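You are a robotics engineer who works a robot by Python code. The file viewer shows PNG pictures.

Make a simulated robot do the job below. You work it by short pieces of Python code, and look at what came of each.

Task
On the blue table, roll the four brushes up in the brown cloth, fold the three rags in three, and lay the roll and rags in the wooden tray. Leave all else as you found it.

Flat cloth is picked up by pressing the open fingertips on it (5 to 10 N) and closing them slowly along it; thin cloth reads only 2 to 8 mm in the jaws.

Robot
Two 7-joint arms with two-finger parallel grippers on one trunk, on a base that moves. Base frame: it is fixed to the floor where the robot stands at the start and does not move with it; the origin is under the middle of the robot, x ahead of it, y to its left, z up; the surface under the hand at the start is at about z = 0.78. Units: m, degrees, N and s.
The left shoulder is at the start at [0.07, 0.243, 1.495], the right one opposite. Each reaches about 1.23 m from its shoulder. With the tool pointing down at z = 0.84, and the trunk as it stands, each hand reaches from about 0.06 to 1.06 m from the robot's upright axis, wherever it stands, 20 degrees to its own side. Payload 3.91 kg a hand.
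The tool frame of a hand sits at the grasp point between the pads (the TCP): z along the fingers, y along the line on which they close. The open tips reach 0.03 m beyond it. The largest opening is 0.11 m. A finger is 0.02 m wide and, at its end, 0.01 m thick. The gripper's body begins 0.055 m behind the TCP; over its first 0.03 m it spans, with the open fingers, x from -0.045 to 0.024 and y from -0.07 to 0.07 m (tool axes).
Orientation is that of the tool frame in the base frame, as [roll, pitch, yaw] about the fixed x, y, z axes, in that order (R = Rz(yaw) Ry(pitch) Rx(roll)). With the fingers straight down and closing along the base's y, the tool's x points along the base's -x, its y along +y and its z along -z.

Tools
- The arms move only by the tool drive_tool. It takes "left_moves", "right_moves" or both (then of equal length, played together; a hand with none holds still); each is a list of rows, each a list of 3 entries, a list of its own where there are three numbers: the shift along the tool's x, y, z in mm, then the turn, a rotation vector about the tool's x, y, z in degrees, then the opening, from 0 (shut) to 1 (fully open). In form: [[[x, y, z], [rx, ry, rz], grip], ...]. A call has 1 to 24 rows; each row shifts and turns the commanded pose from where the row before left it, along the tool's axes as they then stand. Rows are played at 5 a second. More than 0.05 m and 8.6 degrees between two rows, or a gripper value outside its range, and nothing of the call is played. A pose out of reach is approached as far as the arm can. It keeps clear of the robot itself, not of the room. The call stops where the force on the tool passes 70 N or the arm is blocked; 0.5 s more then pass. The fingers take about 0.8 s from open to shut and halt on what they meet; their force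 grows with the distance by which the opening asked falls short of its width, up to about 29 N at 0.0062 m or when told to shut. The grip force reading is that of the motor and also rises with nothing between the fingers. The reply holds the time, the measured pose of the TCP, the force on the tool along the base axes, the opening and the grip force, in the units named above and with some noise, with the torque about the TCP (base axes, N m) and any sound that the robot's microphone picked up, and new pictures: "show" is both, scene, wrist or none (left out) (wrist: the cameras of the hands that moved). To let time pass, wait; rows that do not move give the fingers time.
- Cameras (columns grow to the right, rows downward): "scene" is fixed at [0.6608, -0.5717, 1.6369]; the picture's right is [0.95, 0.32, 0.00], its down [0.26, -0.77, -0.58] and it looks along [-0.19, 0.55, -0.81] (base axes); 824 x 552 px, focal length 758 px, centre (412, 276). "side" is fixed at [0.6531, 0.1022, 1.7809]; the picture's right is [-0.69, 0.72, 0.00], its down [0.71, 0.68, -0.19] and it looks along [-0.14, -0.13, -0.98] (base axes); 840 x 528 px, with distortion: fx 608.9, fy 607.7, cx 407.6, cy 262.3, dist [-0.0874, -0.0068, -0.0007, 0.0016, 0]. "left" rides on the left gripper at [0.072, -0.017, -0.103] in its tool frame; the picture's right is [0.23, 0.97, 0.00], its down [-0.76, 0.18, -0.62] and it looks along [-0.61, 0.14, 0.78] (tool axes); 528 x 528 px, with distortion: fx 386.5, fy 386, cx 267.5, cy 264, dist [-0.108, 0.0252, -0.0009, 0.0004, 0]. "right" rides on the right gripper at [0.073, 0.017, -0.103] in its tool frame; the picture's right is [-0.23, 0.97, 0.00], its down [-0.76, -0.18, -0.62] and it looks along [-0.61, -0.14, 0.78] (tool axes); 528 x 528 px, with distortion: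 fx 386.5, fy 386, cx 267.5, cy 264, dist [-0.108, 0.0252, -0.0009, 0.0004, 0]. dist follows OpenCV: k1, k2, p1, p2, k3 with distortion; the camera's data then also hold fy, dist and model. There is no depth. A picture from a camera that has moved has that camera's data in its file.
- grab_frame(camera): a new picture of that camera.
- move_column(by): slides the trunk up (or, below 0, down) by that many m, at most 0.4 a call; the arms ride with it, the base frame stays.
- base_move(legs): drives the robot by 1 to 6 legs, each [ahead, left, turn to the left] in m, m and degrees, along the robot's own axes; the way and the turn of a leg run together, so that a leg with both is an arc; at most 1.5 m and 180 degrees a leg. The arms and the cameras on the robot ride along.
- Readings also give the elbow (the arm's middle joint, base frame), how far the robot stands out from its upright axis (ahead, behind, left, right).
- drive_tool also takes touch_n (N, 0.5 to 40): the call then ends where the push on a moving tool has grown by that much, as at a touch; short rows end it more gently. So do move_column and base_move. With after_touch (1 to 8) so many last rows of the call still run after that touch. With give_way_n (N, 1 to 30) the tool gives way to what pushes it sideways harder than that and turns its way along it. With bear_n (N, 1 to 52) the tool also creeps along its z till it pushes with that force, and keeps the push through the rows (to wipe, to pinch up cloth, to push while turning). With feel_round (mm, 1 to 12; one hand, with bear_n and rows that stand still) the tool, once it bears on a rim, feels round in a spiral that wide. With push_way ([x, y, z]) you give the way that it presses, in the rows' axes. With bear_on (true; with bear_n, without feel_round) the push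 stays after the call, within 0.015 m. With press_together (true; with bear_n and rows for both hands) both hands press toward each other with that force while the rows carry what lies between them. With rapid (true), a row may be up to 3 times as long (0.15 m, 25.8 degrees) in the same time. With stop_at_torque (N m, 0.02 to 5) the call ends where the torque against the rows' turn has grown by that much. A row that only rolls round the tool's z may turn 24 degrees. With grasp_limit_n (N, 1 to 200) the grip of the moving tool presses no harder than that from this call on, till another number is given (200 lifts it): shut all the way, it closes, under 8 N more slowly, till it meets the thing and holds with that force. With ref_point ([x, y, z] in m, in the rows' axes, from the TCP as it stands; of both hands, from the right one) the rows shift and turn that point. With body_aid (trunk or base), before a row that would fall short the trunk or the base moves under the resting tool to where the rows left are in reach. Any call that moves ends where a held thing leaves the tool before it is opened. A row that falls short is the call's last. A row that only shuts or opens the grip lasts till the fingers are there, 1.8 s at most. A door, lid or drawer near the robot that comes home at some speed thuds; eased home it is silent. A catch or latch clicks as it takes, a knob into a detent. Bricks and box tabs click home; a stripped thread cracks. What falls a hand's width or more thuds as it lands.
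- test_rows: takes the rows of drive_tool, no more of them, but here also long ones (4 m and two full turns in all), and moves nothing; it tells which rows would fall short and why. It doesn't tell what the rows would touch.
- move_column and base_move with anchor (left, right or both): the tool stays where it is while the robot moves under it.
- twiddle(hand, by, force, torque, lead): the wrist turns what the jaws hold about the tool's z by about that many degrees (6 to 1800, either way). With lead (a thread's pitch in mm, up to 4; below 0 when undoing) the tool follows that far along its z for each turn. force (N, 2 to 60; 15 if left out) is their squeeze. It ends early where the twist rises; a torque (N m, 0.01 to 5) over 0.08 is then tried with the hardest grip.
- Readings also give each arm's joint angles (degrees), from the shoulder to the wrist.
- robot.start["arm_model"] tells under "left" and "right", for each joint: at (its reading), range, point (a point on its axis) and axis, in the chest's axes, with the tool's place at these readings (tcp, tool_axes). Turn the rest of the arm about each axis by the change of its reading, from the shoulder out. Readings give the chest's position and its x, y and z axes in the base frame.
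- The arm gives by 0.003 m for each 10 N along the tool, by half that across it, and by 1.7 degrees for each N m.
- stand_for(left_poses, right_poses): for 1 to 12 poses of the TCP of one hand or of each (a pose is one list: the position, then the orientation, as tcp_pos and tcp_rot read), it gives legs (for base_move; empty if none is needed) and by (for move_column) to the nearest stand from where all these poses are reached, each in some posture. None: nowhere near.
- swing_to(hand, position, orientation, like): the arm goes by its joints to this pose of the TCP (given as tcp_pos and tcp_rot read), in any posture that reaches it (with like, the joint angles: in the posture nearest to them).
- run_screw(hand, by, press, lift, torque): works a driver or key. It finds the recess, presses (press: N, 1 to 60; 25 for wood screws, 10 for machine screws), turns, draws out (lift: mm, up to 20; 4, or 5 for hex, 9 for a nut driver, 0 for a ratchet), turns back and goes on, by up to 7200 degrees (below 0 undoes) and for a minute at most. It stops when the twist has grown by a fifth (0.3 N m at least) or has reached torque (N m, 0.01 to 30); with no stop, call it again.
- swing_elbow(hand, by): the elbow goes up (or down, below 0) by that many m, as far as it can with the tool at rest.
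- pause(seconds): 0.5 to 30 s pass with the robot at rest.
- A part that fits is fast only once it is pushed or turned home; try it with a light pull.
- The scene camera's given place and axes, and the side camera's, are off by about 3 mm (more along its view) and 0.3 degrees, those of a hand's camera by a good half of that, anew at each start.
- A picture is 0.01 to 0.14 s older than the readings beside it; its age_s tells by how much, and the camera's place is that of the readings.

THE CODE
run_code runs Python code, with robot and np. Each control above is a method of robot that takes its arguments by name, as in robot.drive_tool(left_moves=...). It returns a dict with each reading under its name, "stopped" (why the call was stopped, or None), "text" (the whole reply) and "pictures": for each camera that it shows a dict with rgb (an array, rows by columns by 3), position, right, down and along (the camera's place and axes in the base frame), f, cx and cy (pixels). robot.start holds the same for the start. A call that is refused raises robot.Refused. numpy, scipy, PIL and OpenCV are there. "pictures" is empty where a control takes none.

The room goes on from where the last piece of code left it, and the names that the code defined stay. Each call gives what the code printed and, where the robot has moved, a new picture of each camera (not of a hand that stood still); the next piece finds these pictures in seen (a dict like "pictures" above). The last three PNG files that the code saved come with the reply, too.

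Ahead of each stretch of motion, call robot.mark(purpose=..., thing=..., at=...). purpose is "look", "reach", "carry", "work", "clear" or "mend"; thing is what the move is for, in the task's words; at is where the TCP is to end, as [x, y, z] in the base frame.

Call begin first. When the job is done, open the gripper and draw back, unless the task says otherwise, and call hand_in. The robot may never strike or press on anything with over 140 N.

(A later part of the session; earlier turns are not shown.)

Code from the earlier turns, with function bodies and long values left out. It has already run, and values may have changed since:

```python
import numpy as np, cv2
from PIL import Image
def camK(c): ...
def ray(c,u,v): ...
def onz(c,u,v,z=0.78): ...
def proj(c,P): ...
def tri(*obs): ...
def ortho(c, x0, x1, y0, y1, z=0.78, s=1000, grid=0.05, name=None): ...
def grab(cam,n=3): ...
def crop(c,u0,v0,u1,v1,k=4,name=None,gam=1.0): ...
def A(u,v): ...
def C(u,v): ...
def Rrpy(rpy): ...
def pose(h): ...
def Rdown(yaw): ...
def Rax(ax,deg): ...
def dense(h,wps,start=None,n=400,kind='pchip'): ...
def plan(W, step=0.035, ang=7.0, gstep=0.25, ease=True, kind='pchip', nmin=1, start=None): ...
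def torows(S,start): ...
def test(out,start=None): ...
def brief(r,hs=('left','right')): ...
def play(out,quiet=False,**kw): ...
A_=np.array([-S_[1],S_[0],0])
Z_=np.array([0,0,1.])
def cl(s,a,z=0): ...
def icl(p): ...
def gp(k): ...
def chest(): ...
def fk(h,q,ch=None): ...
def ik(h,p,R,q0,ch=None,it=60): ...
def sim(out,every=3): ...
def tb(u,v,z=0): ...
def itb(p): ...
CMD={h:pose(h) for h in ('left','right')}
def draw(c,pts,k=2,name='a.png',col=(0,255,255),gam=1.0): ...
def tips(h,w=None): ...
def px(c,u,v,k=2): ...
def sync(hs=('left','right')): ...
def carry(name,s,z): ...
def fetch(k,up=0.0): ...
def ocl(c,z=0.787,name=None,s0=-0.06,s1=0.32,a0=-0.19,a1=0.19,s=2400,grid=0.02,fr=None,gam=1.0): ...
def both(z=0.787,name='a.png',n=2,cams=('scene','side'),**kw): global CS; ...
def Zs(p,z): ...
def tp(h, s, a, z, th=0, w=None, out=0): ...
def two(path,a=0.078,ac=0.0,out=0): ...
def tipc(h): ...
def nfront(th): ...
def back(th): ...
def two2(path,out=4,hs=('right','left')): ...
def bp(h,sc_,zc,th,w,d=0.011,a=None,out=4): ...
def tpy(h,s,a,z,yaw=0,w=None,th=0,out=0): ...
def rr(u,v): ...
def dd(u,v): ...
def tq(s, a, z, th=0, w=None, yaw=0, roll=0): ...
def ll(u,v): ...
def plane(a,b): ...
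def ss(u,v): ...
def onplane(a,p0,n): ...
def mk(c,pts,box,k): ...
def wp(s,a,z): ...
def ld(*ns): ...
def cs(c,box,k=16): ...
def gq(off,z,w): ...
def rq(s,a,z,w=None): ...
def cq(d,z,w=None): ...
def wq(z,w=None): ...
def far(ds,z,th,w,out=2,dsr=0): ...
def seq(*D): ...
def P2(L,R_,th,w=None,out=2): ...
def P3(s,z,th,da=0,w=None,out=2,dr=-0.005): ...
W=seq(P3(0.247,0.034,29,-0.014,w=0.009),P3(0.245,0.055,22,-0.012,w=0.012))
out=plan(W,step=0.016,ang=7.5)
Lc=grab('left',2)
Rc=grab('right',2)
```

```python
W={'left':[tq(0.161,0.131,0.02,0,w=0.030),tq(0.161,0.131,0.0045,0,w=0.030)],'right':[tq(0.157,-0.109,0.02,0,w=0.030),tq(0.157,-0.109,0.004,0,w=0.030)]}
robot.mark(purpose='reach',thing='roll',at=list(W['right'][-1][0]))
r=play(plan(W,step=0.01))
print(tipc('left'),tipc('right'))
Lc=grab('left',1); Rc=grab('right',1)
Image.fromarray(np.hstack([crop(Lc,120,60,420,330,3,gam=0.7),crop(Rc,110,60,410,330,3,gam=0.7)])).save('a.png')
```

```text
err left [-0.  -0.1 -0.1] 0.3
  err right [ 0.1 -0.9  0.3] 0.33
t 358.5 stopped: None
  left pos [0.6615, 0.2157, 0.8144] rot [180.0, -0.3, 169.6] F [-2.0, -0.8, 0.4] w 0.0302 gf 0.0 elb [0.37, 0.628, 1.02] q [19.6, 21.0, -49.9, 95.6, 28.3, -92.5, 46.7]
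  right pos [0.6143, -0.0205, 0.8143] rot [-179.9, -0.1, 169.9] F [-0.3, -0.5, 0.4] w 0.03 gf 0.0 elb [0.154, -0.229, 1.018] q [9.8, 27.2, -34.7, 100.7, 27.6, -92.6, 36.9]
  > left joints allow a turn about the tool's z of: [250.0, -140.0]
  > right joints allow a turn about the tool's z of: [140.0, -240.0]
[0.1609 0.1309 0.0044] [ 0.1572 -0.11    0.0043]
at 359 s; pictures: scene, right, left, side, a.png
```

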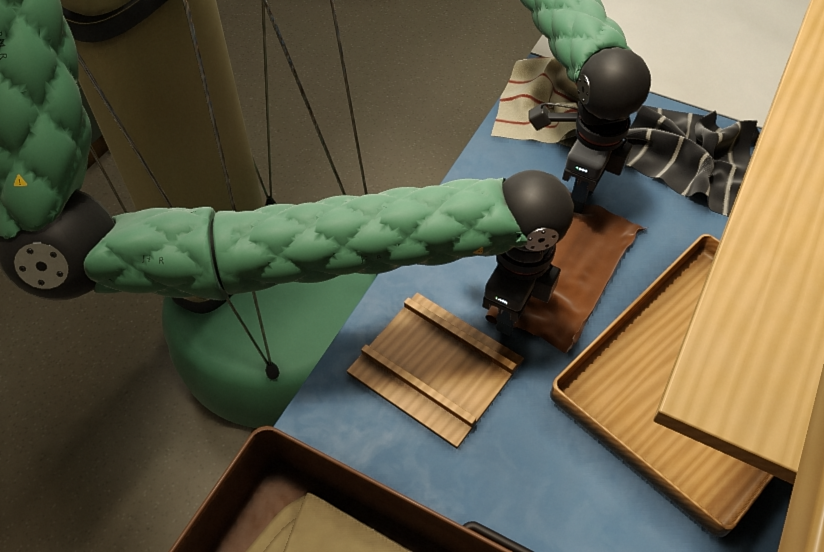

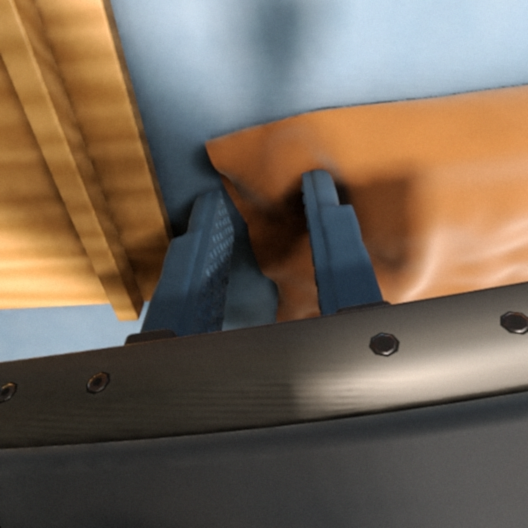

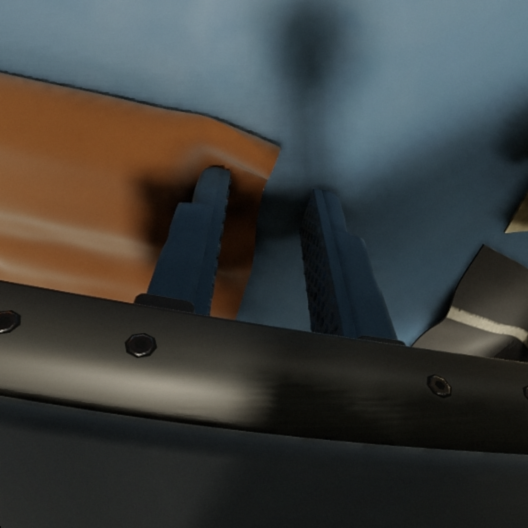

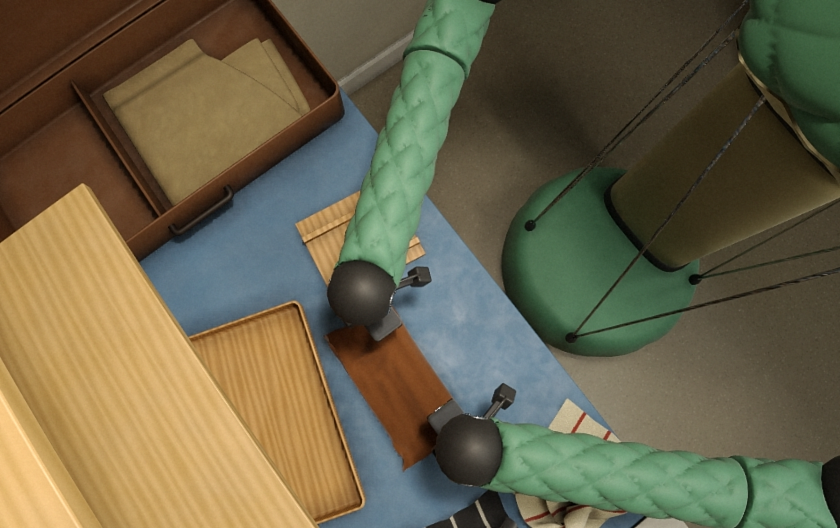

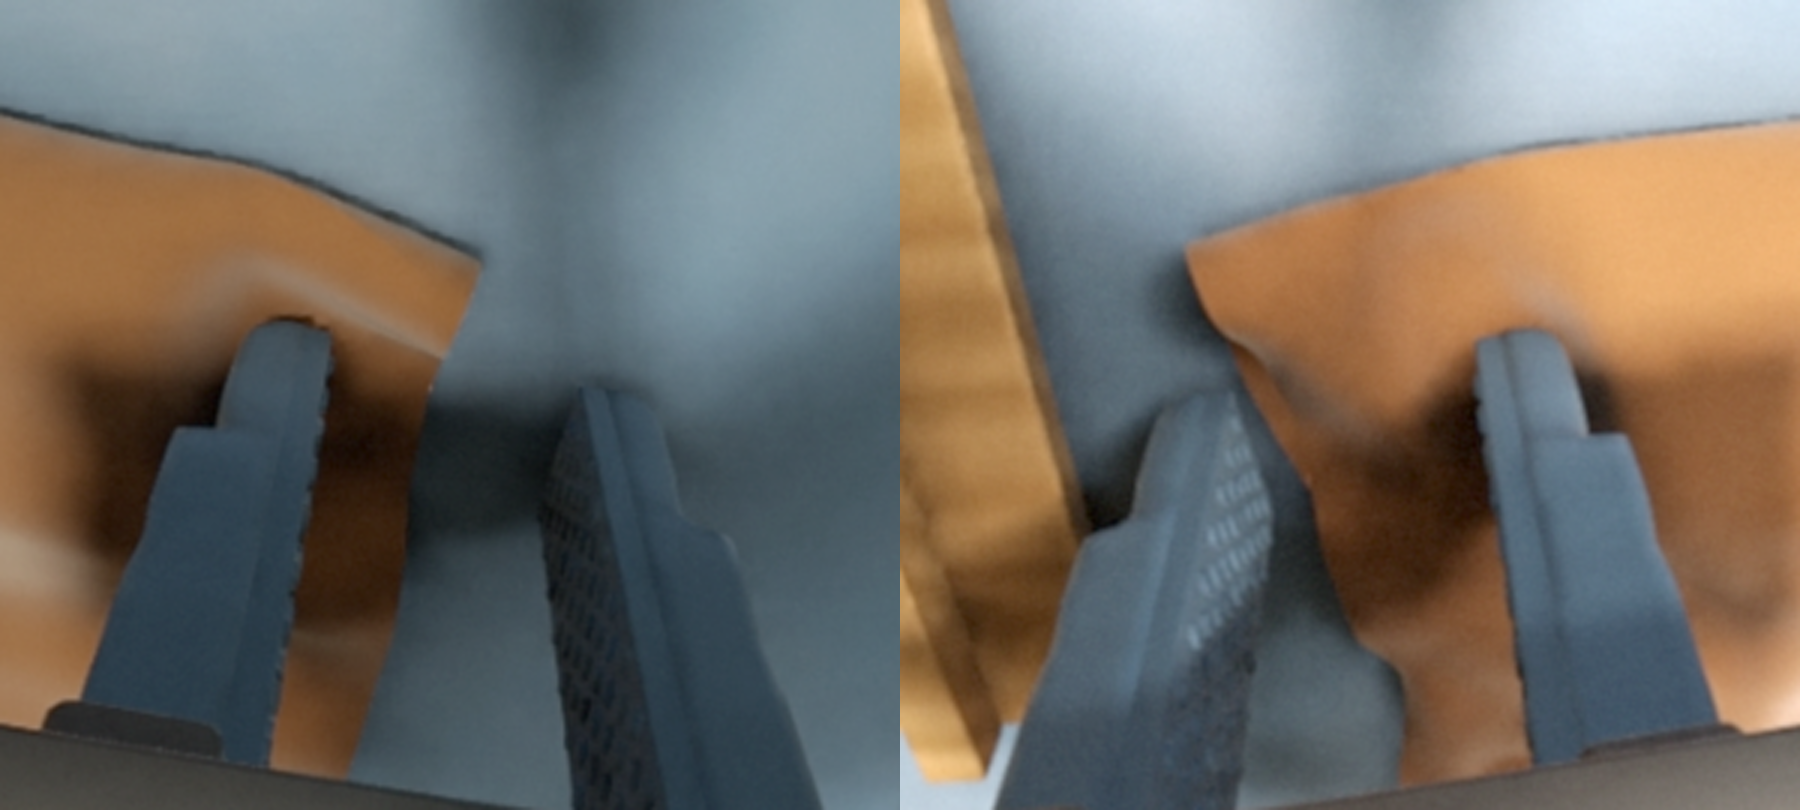

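```python
sync()
W={'left':[(CMD['left'][0]-0.0025*Z_,None,0.030),(CMD['left'][0]-0.0025*Z_-0.013*A_,None,0.0)],'right':[(CMD['right'][0]-0.0025*Z_,None,0.030),(CMD['right'][0]-0.0025*Z_+0.013*A_,None,0.0)]}
robot.mark(purpose='work',thing='roll',at=list(W['right'][-1][0]))
r=play(plan({h:W[h][:1] for h in W},ease=False,nmin=2),quiet=True); print(r['left_contact_force'],r['right_contact_force'])
r=play(plan({h:W[h][1:] for h in W},ease=False,nmin=9),bear_n=7)
print(tipc('left'),tipc('right'))
Lc=grab('left',1); Rc=grab('right',1)
Image.fromarray(np.hstack([crop(Lc,120,60,420,330,3,gam=0.7),crop(Rc,110,60,410,330,3,gam=0.7)])).save('a.png')
```

```text
[-1.9, -1.3, 1.7] [0.0, -0.3, 2.2]
  err left [ 1.   1.8 -0. ] 0.22
  err right [ 0.1 -0.6  1.1] 0.54
t 361.6 stopped: None
  left pos [0.6602, 0.2047, 0.8119] rot [-179.8, -0.2, 169.6] F [-2.2, 0.4, 6.8] w 0.0016 gf 25.4 elb [0.371, 0.618, 1.017] q [19.8, 19.9, -50.2, 94.7, 27.8, -92.2, 46.9]
  right pos [0.6167, -0.0083, 0.8129] rot [179.9, 0.2, 169.5] F [-0.6, -2.4, 8.6] w 0.0023 gf 28.3 elb [0.158, -0.221, 1.014] q [10.0, 26.1, -35.1, 100.2, 26.8, -92.5, 37.6]
  > left joints allow a turn about the tool's z of: [250.0, -140.0]
  > right joints allow a turn about the tool's z of: [140.0, -240.0]
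[0.1616 0.1198 0.0019] [ 0.1575 -0.0974  0.0029]
at 362 s; pictures: scene, right, left, side, a.png
```

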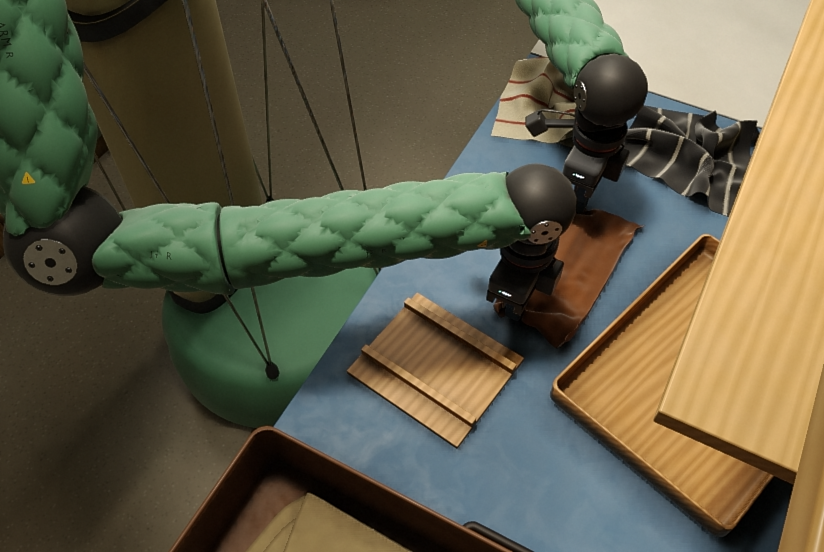

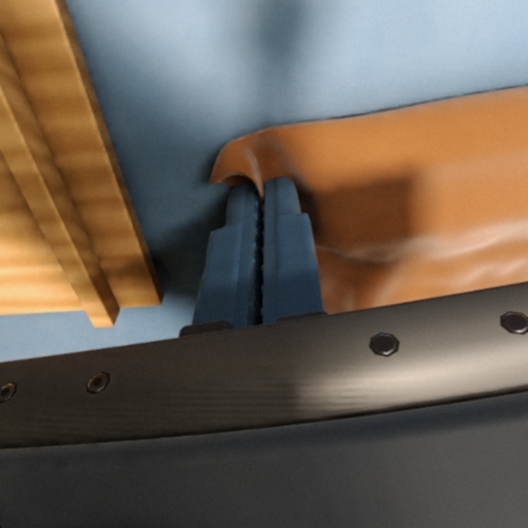

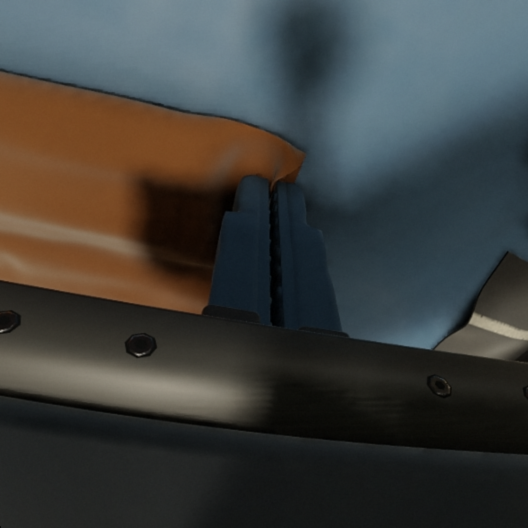

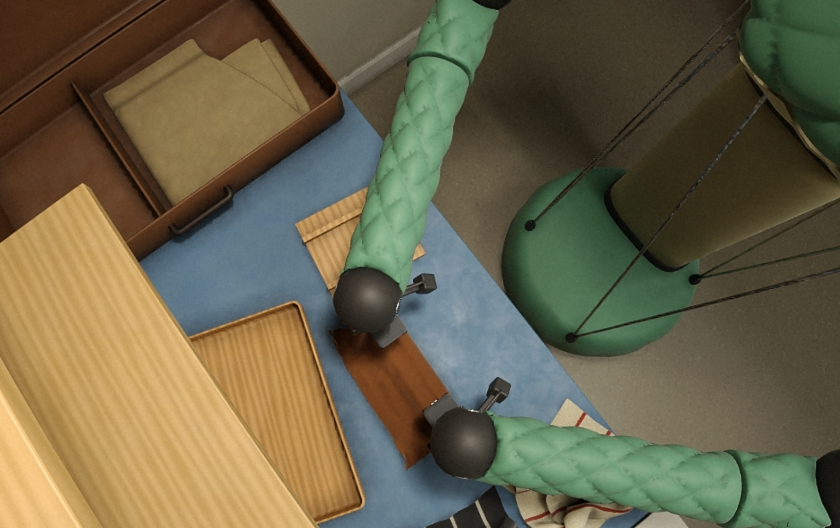

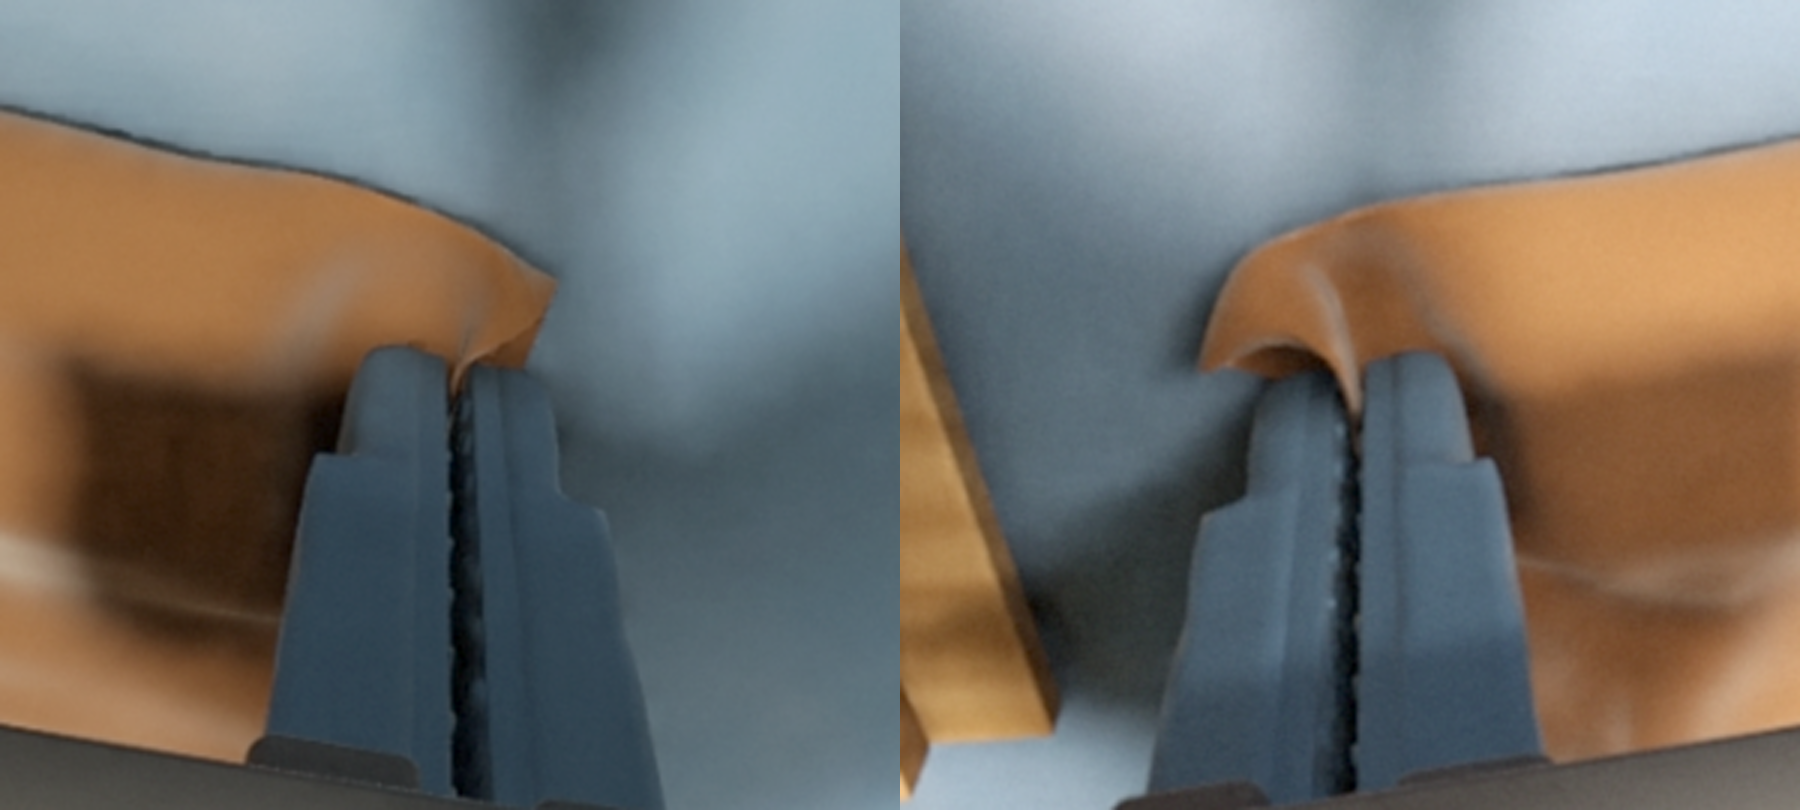

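```python
sync()
W={'left':[tq(0.1616,0.131,0.0075,0,w=0.016)],'right':[tq(0.1575,-0.109,0.008,0,w=0.016)]}
robot.mark(purpose='mend',thing='roll',at=list(W['right'][-1][0]))
r=play(plan(W,ease=False,nmin=4),quiet=True)
W={'left':[tq(0.1616,0.146,0.010,0,w=0.016),tq(0.16,0.165,0.05,0,w=0.02),tq(0.15,0.21,0.09,0,w=0.03),tq(0.14,0.24,0.11,0,w=0.03)],
   'right':[tq(0.1575,-0.122,0.011,0,w=0.016),tq(0.158,-0.115,0.05,0,w=0.03,yaw=15),tq(0.161,-0.03,0.06,0,w=0.065,yaw=65),tp('right',0.162,0.02,0.036,0,0.074)]}
out=plan(W,step=0.025,ang=7.5)
robot.mark(purpose='reach',thing='roll',at=list(W['right'][-1][0]))
r=play(out)
CS={k:grab(k,1) for k in('scene','side')}; Rc=grab('right',2)
Image.fromarray(np.hstack([ocl(c,0.788,s0=0.09,s1=0.28,a0=-0.14,a1=0.15,s=3300,grid=0.01,gam=0.8) for c in (Rc,CS['side'])])).save('a.png')
```

```text
err left [ 0.1 -1.3 -2.9] 0.1
  err right [-1.   0.3 -3.3] 0.6
t 367.8 stopped: None
  left pos [0.6606, 0.3255, 0.9171] rot [179.9, 0.0, 169.6] F [-2.3, -1.0, 0.3] w 0.0294 gf 0.1 elb [0.358, 0.727, 1.054] q [17.6, 31.7, -42.6, 110.7, 35.2, -100.0, 45.7]
  right pos [0.6414, 0.1067, 0.8427] rot [179.6, -0.4, -100.2] F [-1.1, -1.8, -2.3] w 0.0737 gf 0.1 elb [0.285, -0.248, 1.07] q [27.8, 28.1, -60.8, 99.5, 37.5, -90.0, -31.7]
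  > left joints allow a turn about the tool's z of: [240.0, -170.0]
  > right joints allow a turn about the tool's z of: [190.0, -160.0]
at 368 s; pictures: scene, right, left, side, a.png
```

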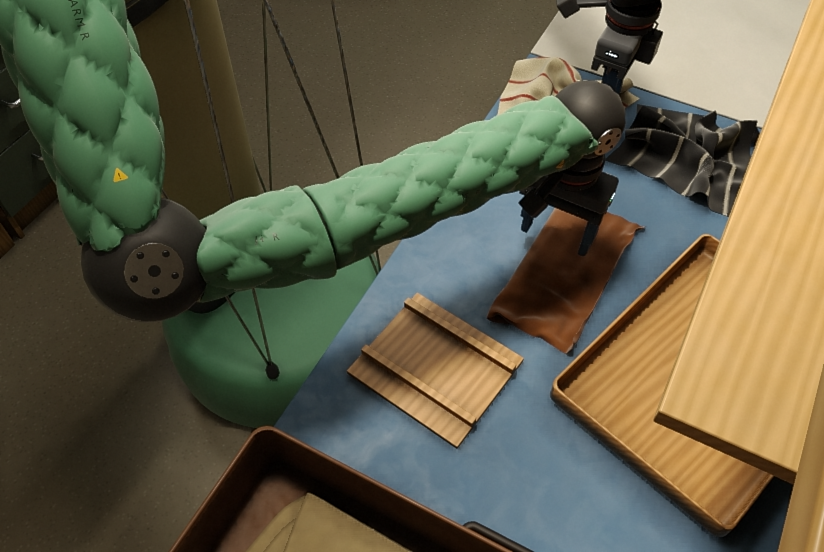

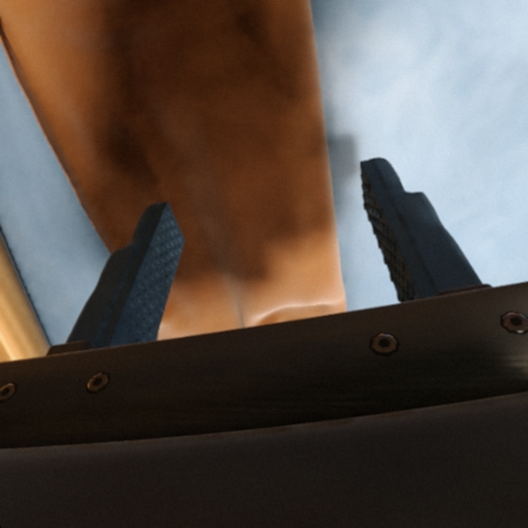

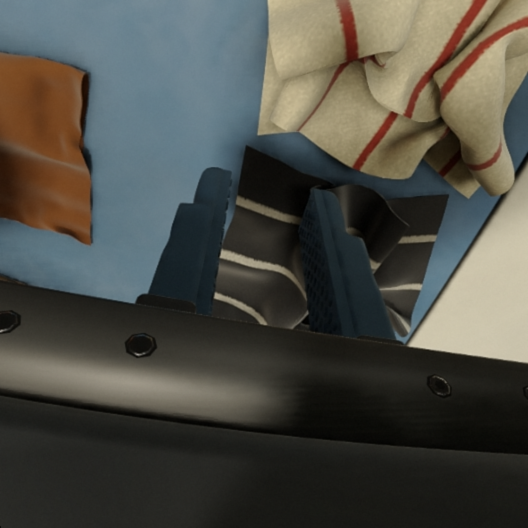

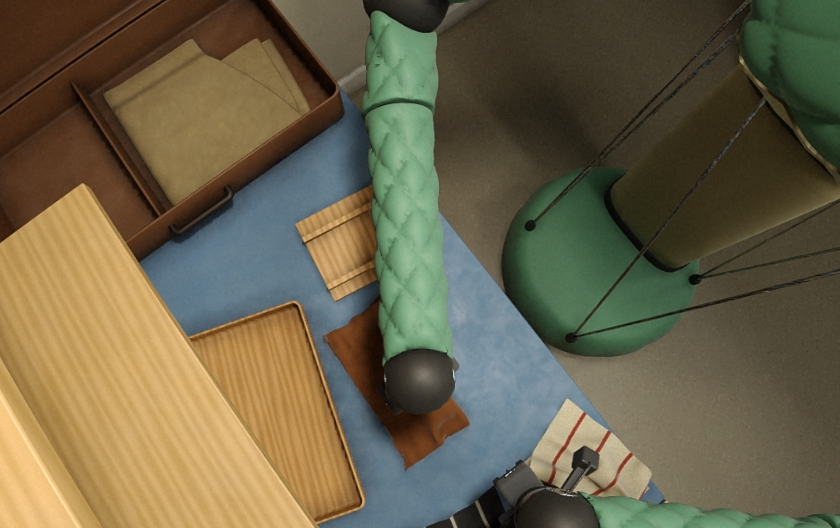

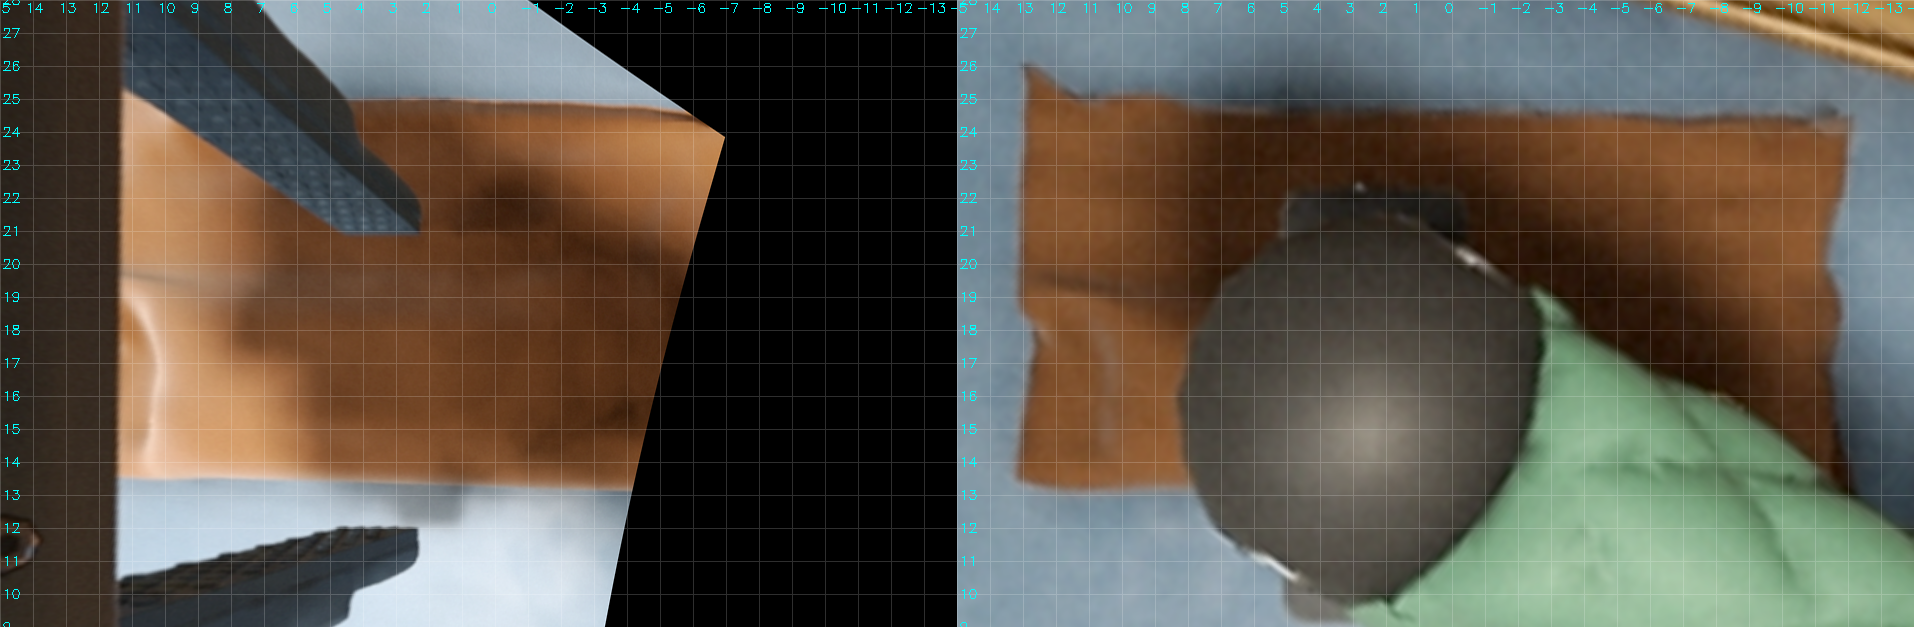

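```python
sync(('right',))
def G(z,w,s=0.162,th=0,a=0.02): return tp('right',s,a,z,th,w)
robot.mark(purpose='reach',thing='roll',at=list(G(0.003,0)[0]))
r=play(plan({'right':[G(0.015,0.071,s=0.163),G(0.003,0.068,s=0.163)]},step=0.014),quiet=True)
print(tipc('right'),r['right_contact_force'])
robot.mark(purpose='work',thing='roll',at=list(G(0.012,0)[0]))
r=play(plan({'right':[G(0.003,0.057),G(0.006,0.052),G(0.0095,0.044),G(0.011,0.037)]},step=0.003,gstep=0.028,ease=False,kind='lin'))
print(tipc('right'))
```

```text
[0.1628 0.0205 0.0028] [-1.2, -1.6, -2.2]
  err right [0.4 0.7 0.3] 0.22
t 372.1 stopped: None
  right pos [0.6428, 0.1071, 0.8213] rot [-179.9, 0.0, -100.2] F [-0.8, -1.7, -0.9] w 0.0357 gf 1.0 elb [0.282, -0.243, 1.065] q [27.2, 27.7, -61.2, 97.4, 36.4, -87.5, -32.4]
  > right joints allow a turn about the tool's z of: [190.0, -160.0]
[0.1623 0.0207 0.0113]
at 372 s; pictures: scene, right, side
```

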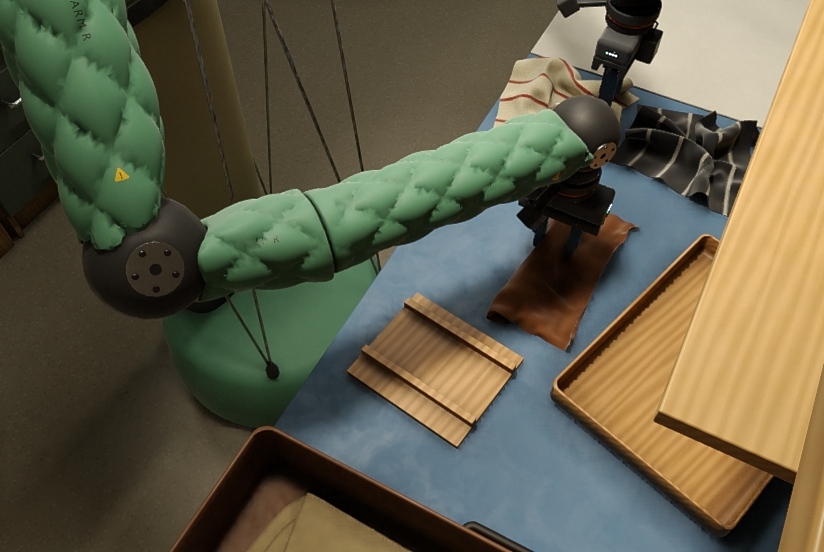

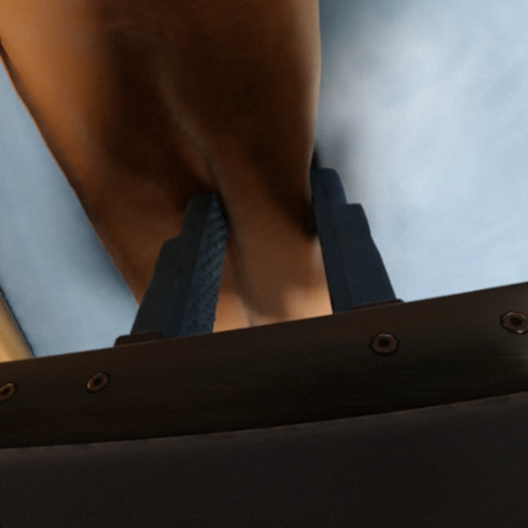

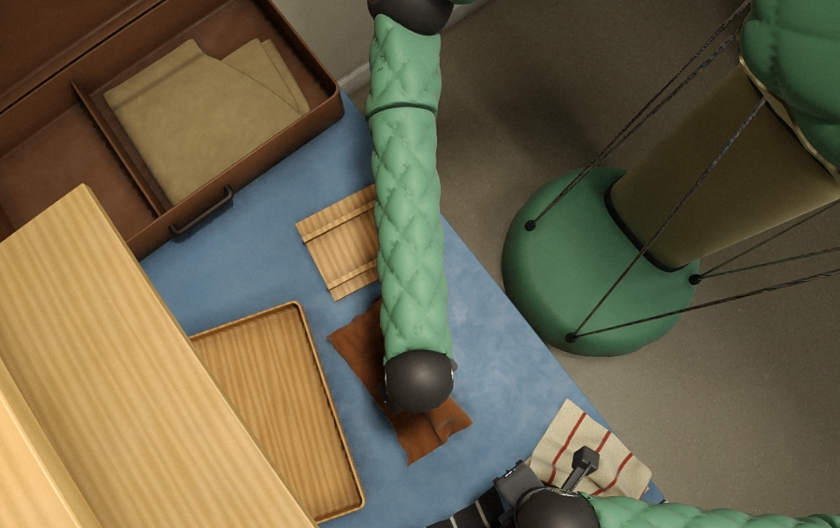

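```python
CS={k:grab(k,2) for k in('scene',)}; Rc=grab('right',2); Lc=grab('left',1)
Image.fromarray(np.hstack([crop(CS['scene'],470,180,660,370,4,gam=0.55),cv2.resize(crop(Rc,0,0,400,400,2,gam=0.55),(760,760)),cv2.resize(crop(Lc,0,20,150,305,3,gam=0.7),(400,760))])).save('a.png')
```

```text
at 374 s; pictures: a.png
```

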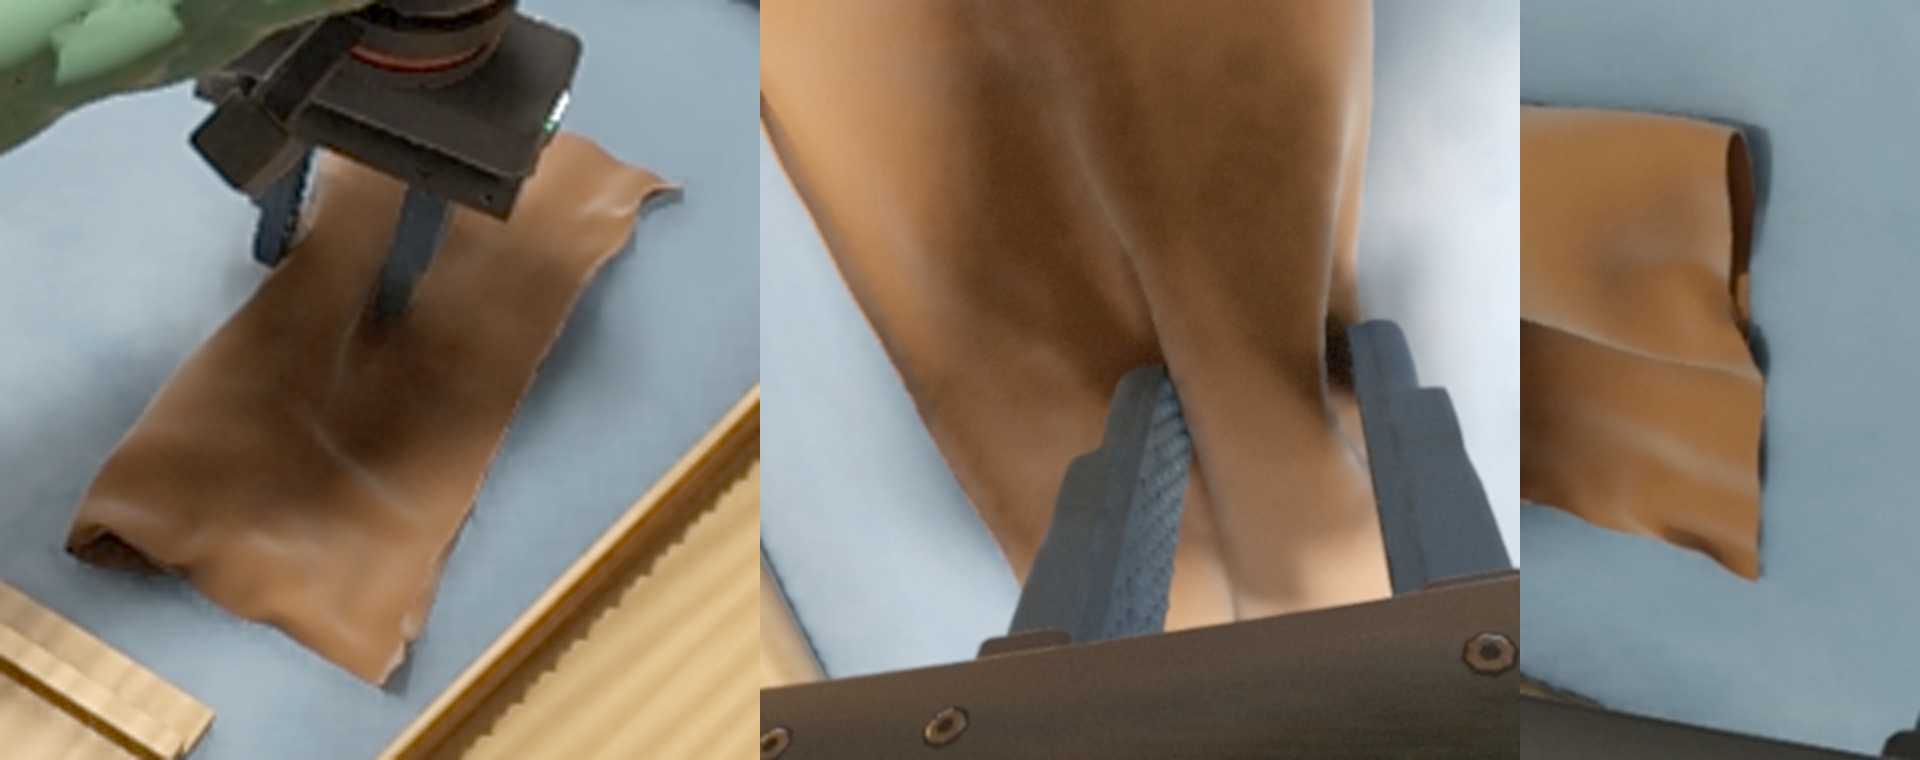

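```python
r=play(plan({'right':[G(0.0075,0.034),G(0.0075,0.029)]},step=0.002,gstep=0.02,ease=False,kind='lin'),grasp_limit_n=5)
print(tipc('right'))
Rc=grab('right',1); CS={k:grab(k,1) for k in('scene',)}
Image.fromarray(np.hstack([crop(CS['scene'],470,180,660,370,4,gam=0.55),cv2.resize(crop(Rc,0,0,400,400,2,gam=0.55),(760,760))])).save('a.png')
```

```text
err right [0.1 0.5 0.6] 0.28
t 376.3 stopped: None
  right pos [0.6425, 0.1069, 0.8181] rot [180.0, 0.2, -100.2] F [-1.9, -1.3, 0.3] w 0.0298 gf 1.5 elb [0.281, -0.243, 1.065] q [27.1, 27.6, -61.2, 97.1, 36.5, -87.0, -32.6]
  > right joints allow a turn about the tool's z of: [190.0, -160.0]
[0.162  0.0206 0.0081]
at 376 s; pictures: scene, right, side, a.png
```

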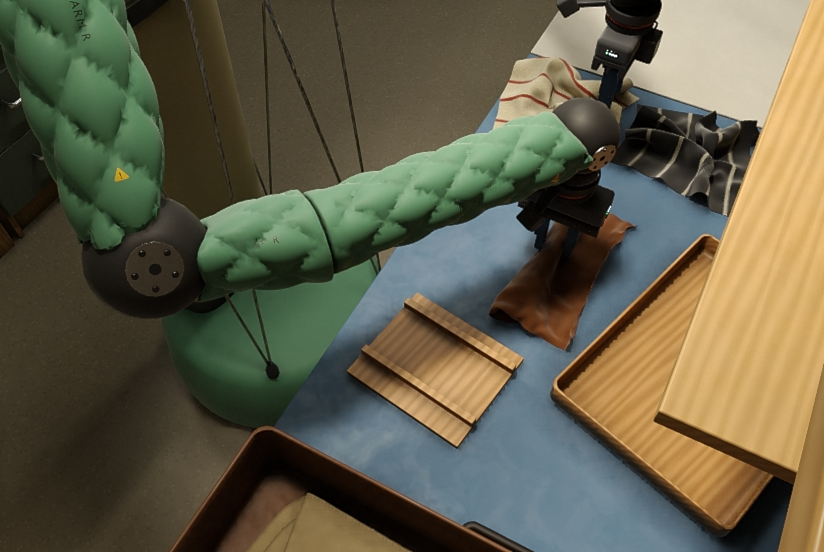

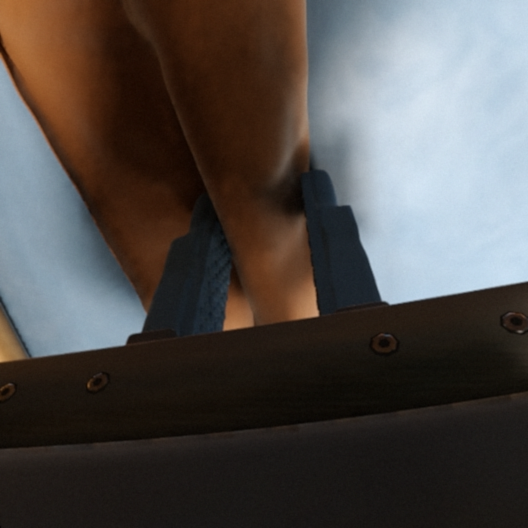

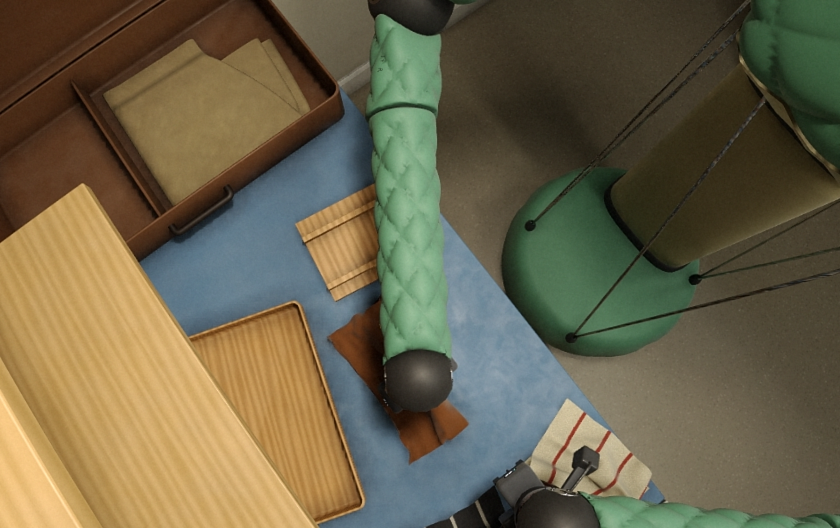

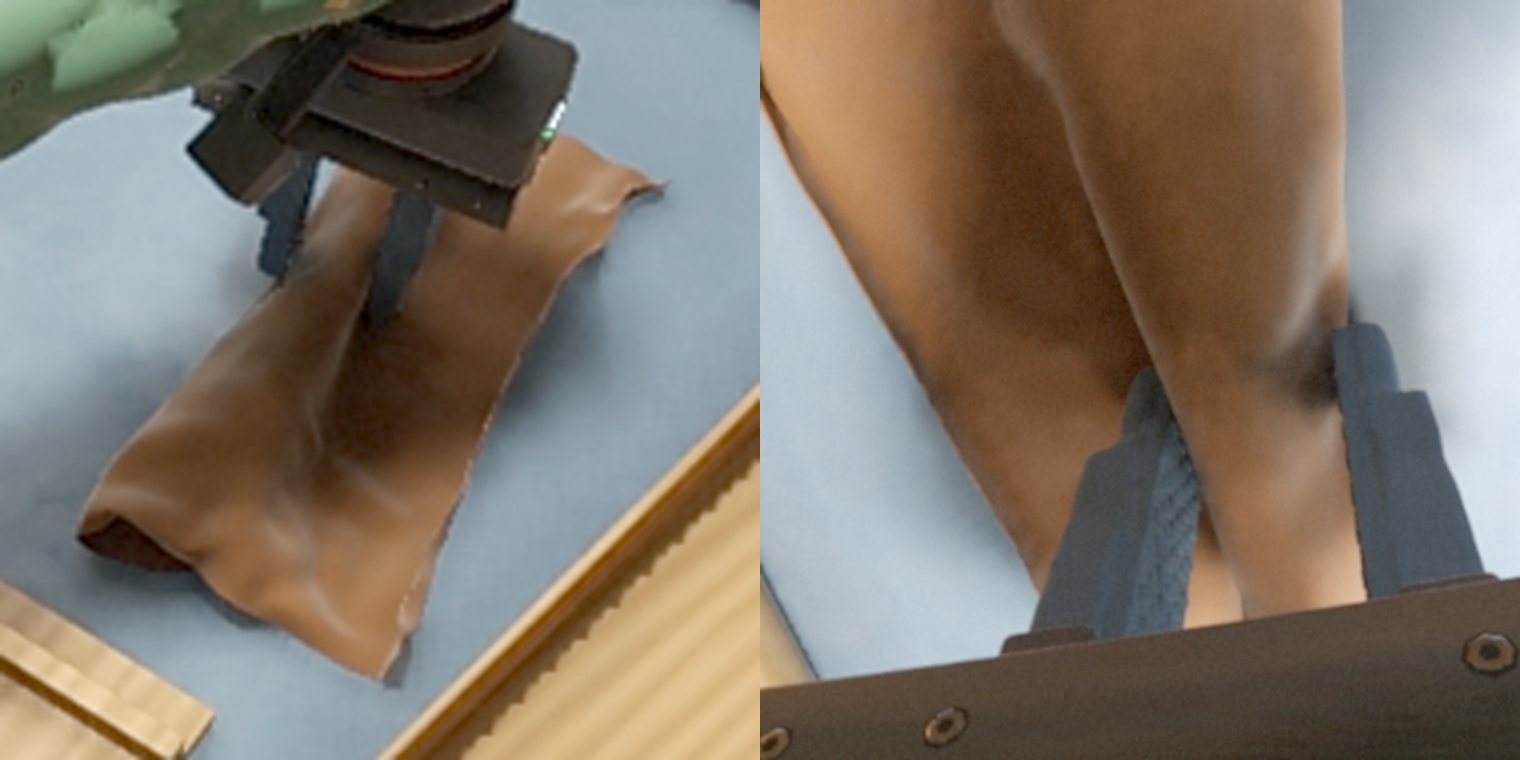

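```python
r=play(plan({'right':[G(0.0085,0.015)]},gstep=1,ease=False,kind='lin'),grasp_limit_n=4.5)
print(tipc('right'))
Rc=grab('right',1); CS={k:grab(k,1) for k in('scene',)}
Image.fromarray(np.hstack([crop(CS['scene'],470,180,660,370,4,gam=0.55),cv2.resize(crop(Rc,0,0,400,400,2,gam=0.55),(760,760))])).save('a.png')
```

```text
err right [0.6 1.1 4.6] 0.33
t 377.3 stopped: None
  right pos [0.643, 0.1075, 0.8231] rot [179.9, 0.3, -100.3] F [-1.5, -1.6, 8.2] w 0.0211 gf 3.4 elb [0.282, -0.2429, 1.066] q [27.2, 27.6, -61.0, 97.4, 36.9, -87.5, -32.5]
  > right joints allow a turn about the tool's z of: [190.0, -160.0]
[0.1623 0.0213 0.0131]
at 378 s; pictures: scene, right, side, a.png
```

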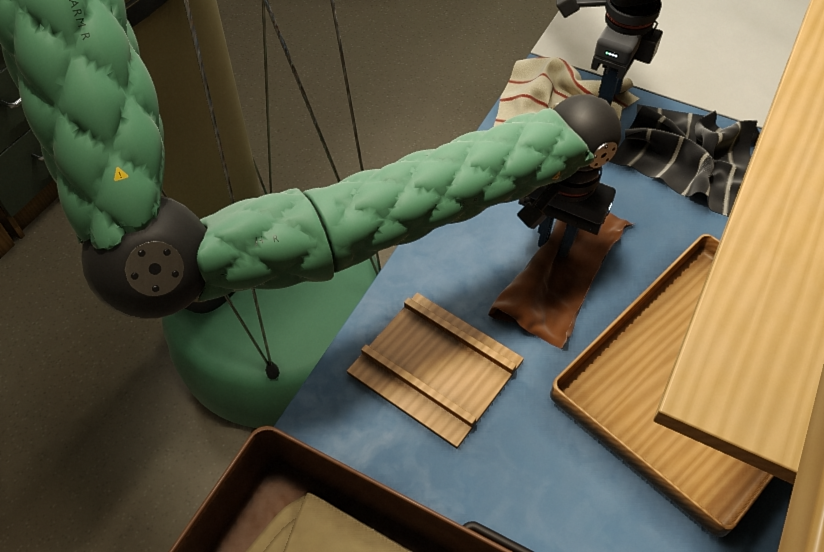

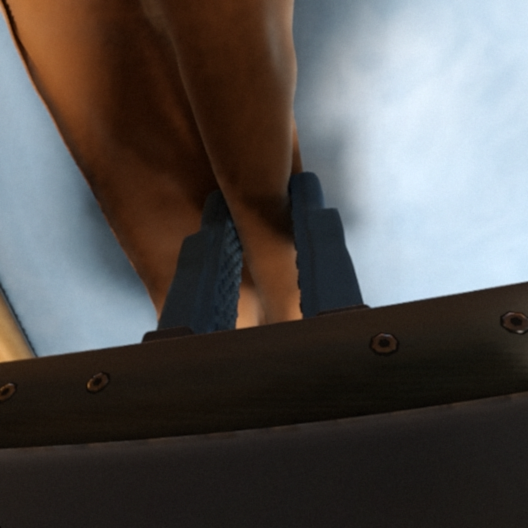

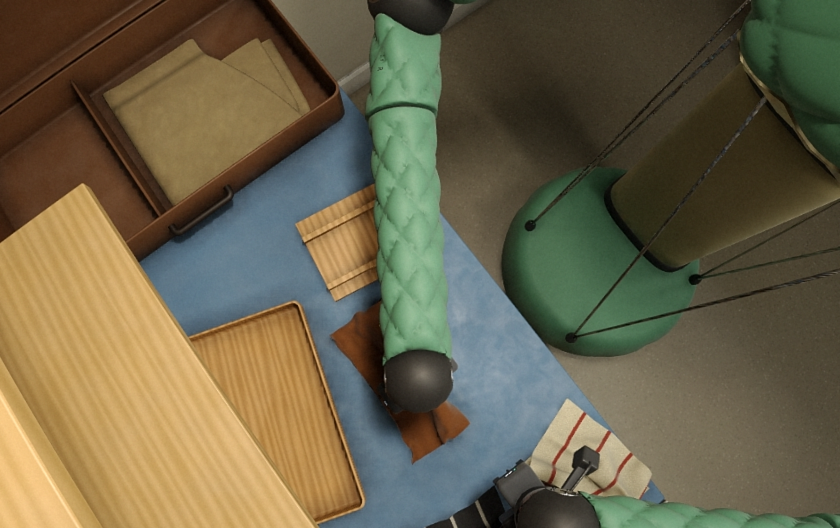

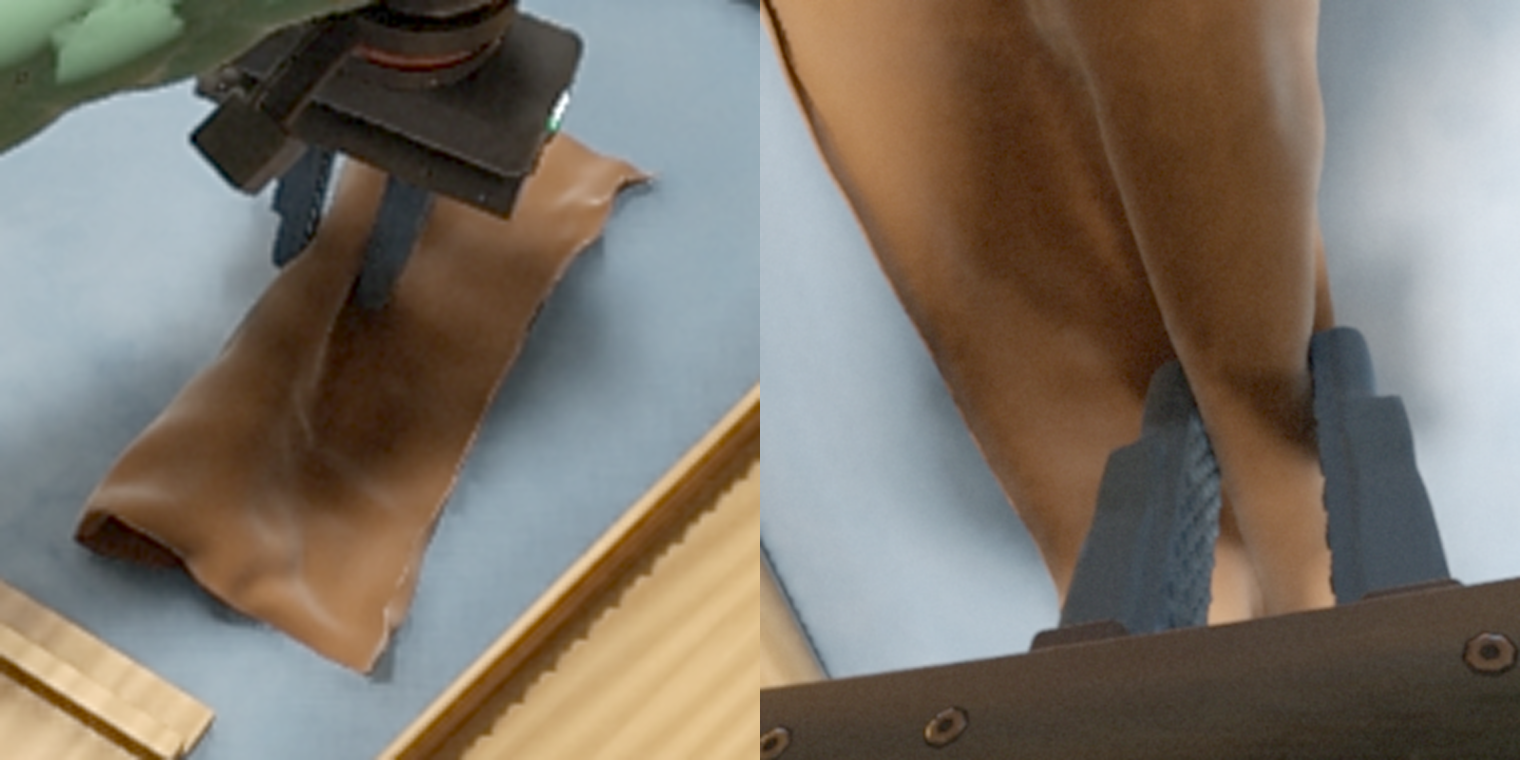

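```python
robot.mark(purpose='work',thing='roll',at=list(G(0.035,0)[0]))
r=play(plan({'right':[G(0.015,0.008),G(0.034,0.0,s=0.155)]},step=0.005,gstep=1,ease=False,kind='lin'),grasp_limit_n=6)
print(tipc('right'))
Rc=grab('right',1); CS={k:grab(k,1) for k in('scene',)}
Image.fromarray(np.hstack([crop(CS['scene'],470,180,660,370,4,gam=0.55),cv2.resize(crop(Rc,0,0,400,400,2,gam=0.55),(760,760))])).save('a.png')
```

```text
err right [-0.2  0.7  0.1] 0.59
t 379.7 stopped: None
  right pos [0.6354, 0.1084, 0.8441] rot [-179.7, 0.5, -100.3] F [-1.2, -1.4, -3.1] w 0.0155 gf 7.9 elb [0.279, -0.251, 1.069] q [27.2, 28.6, -60.6, 100.7, 37.0, -89.2, -31.3]
  > right joints allow a turn about the tool's z of: [190.0, -160.0]
[0.1549 0.0209 0.0341]
at 380 s; pictures: scene, right, side, a.png
```

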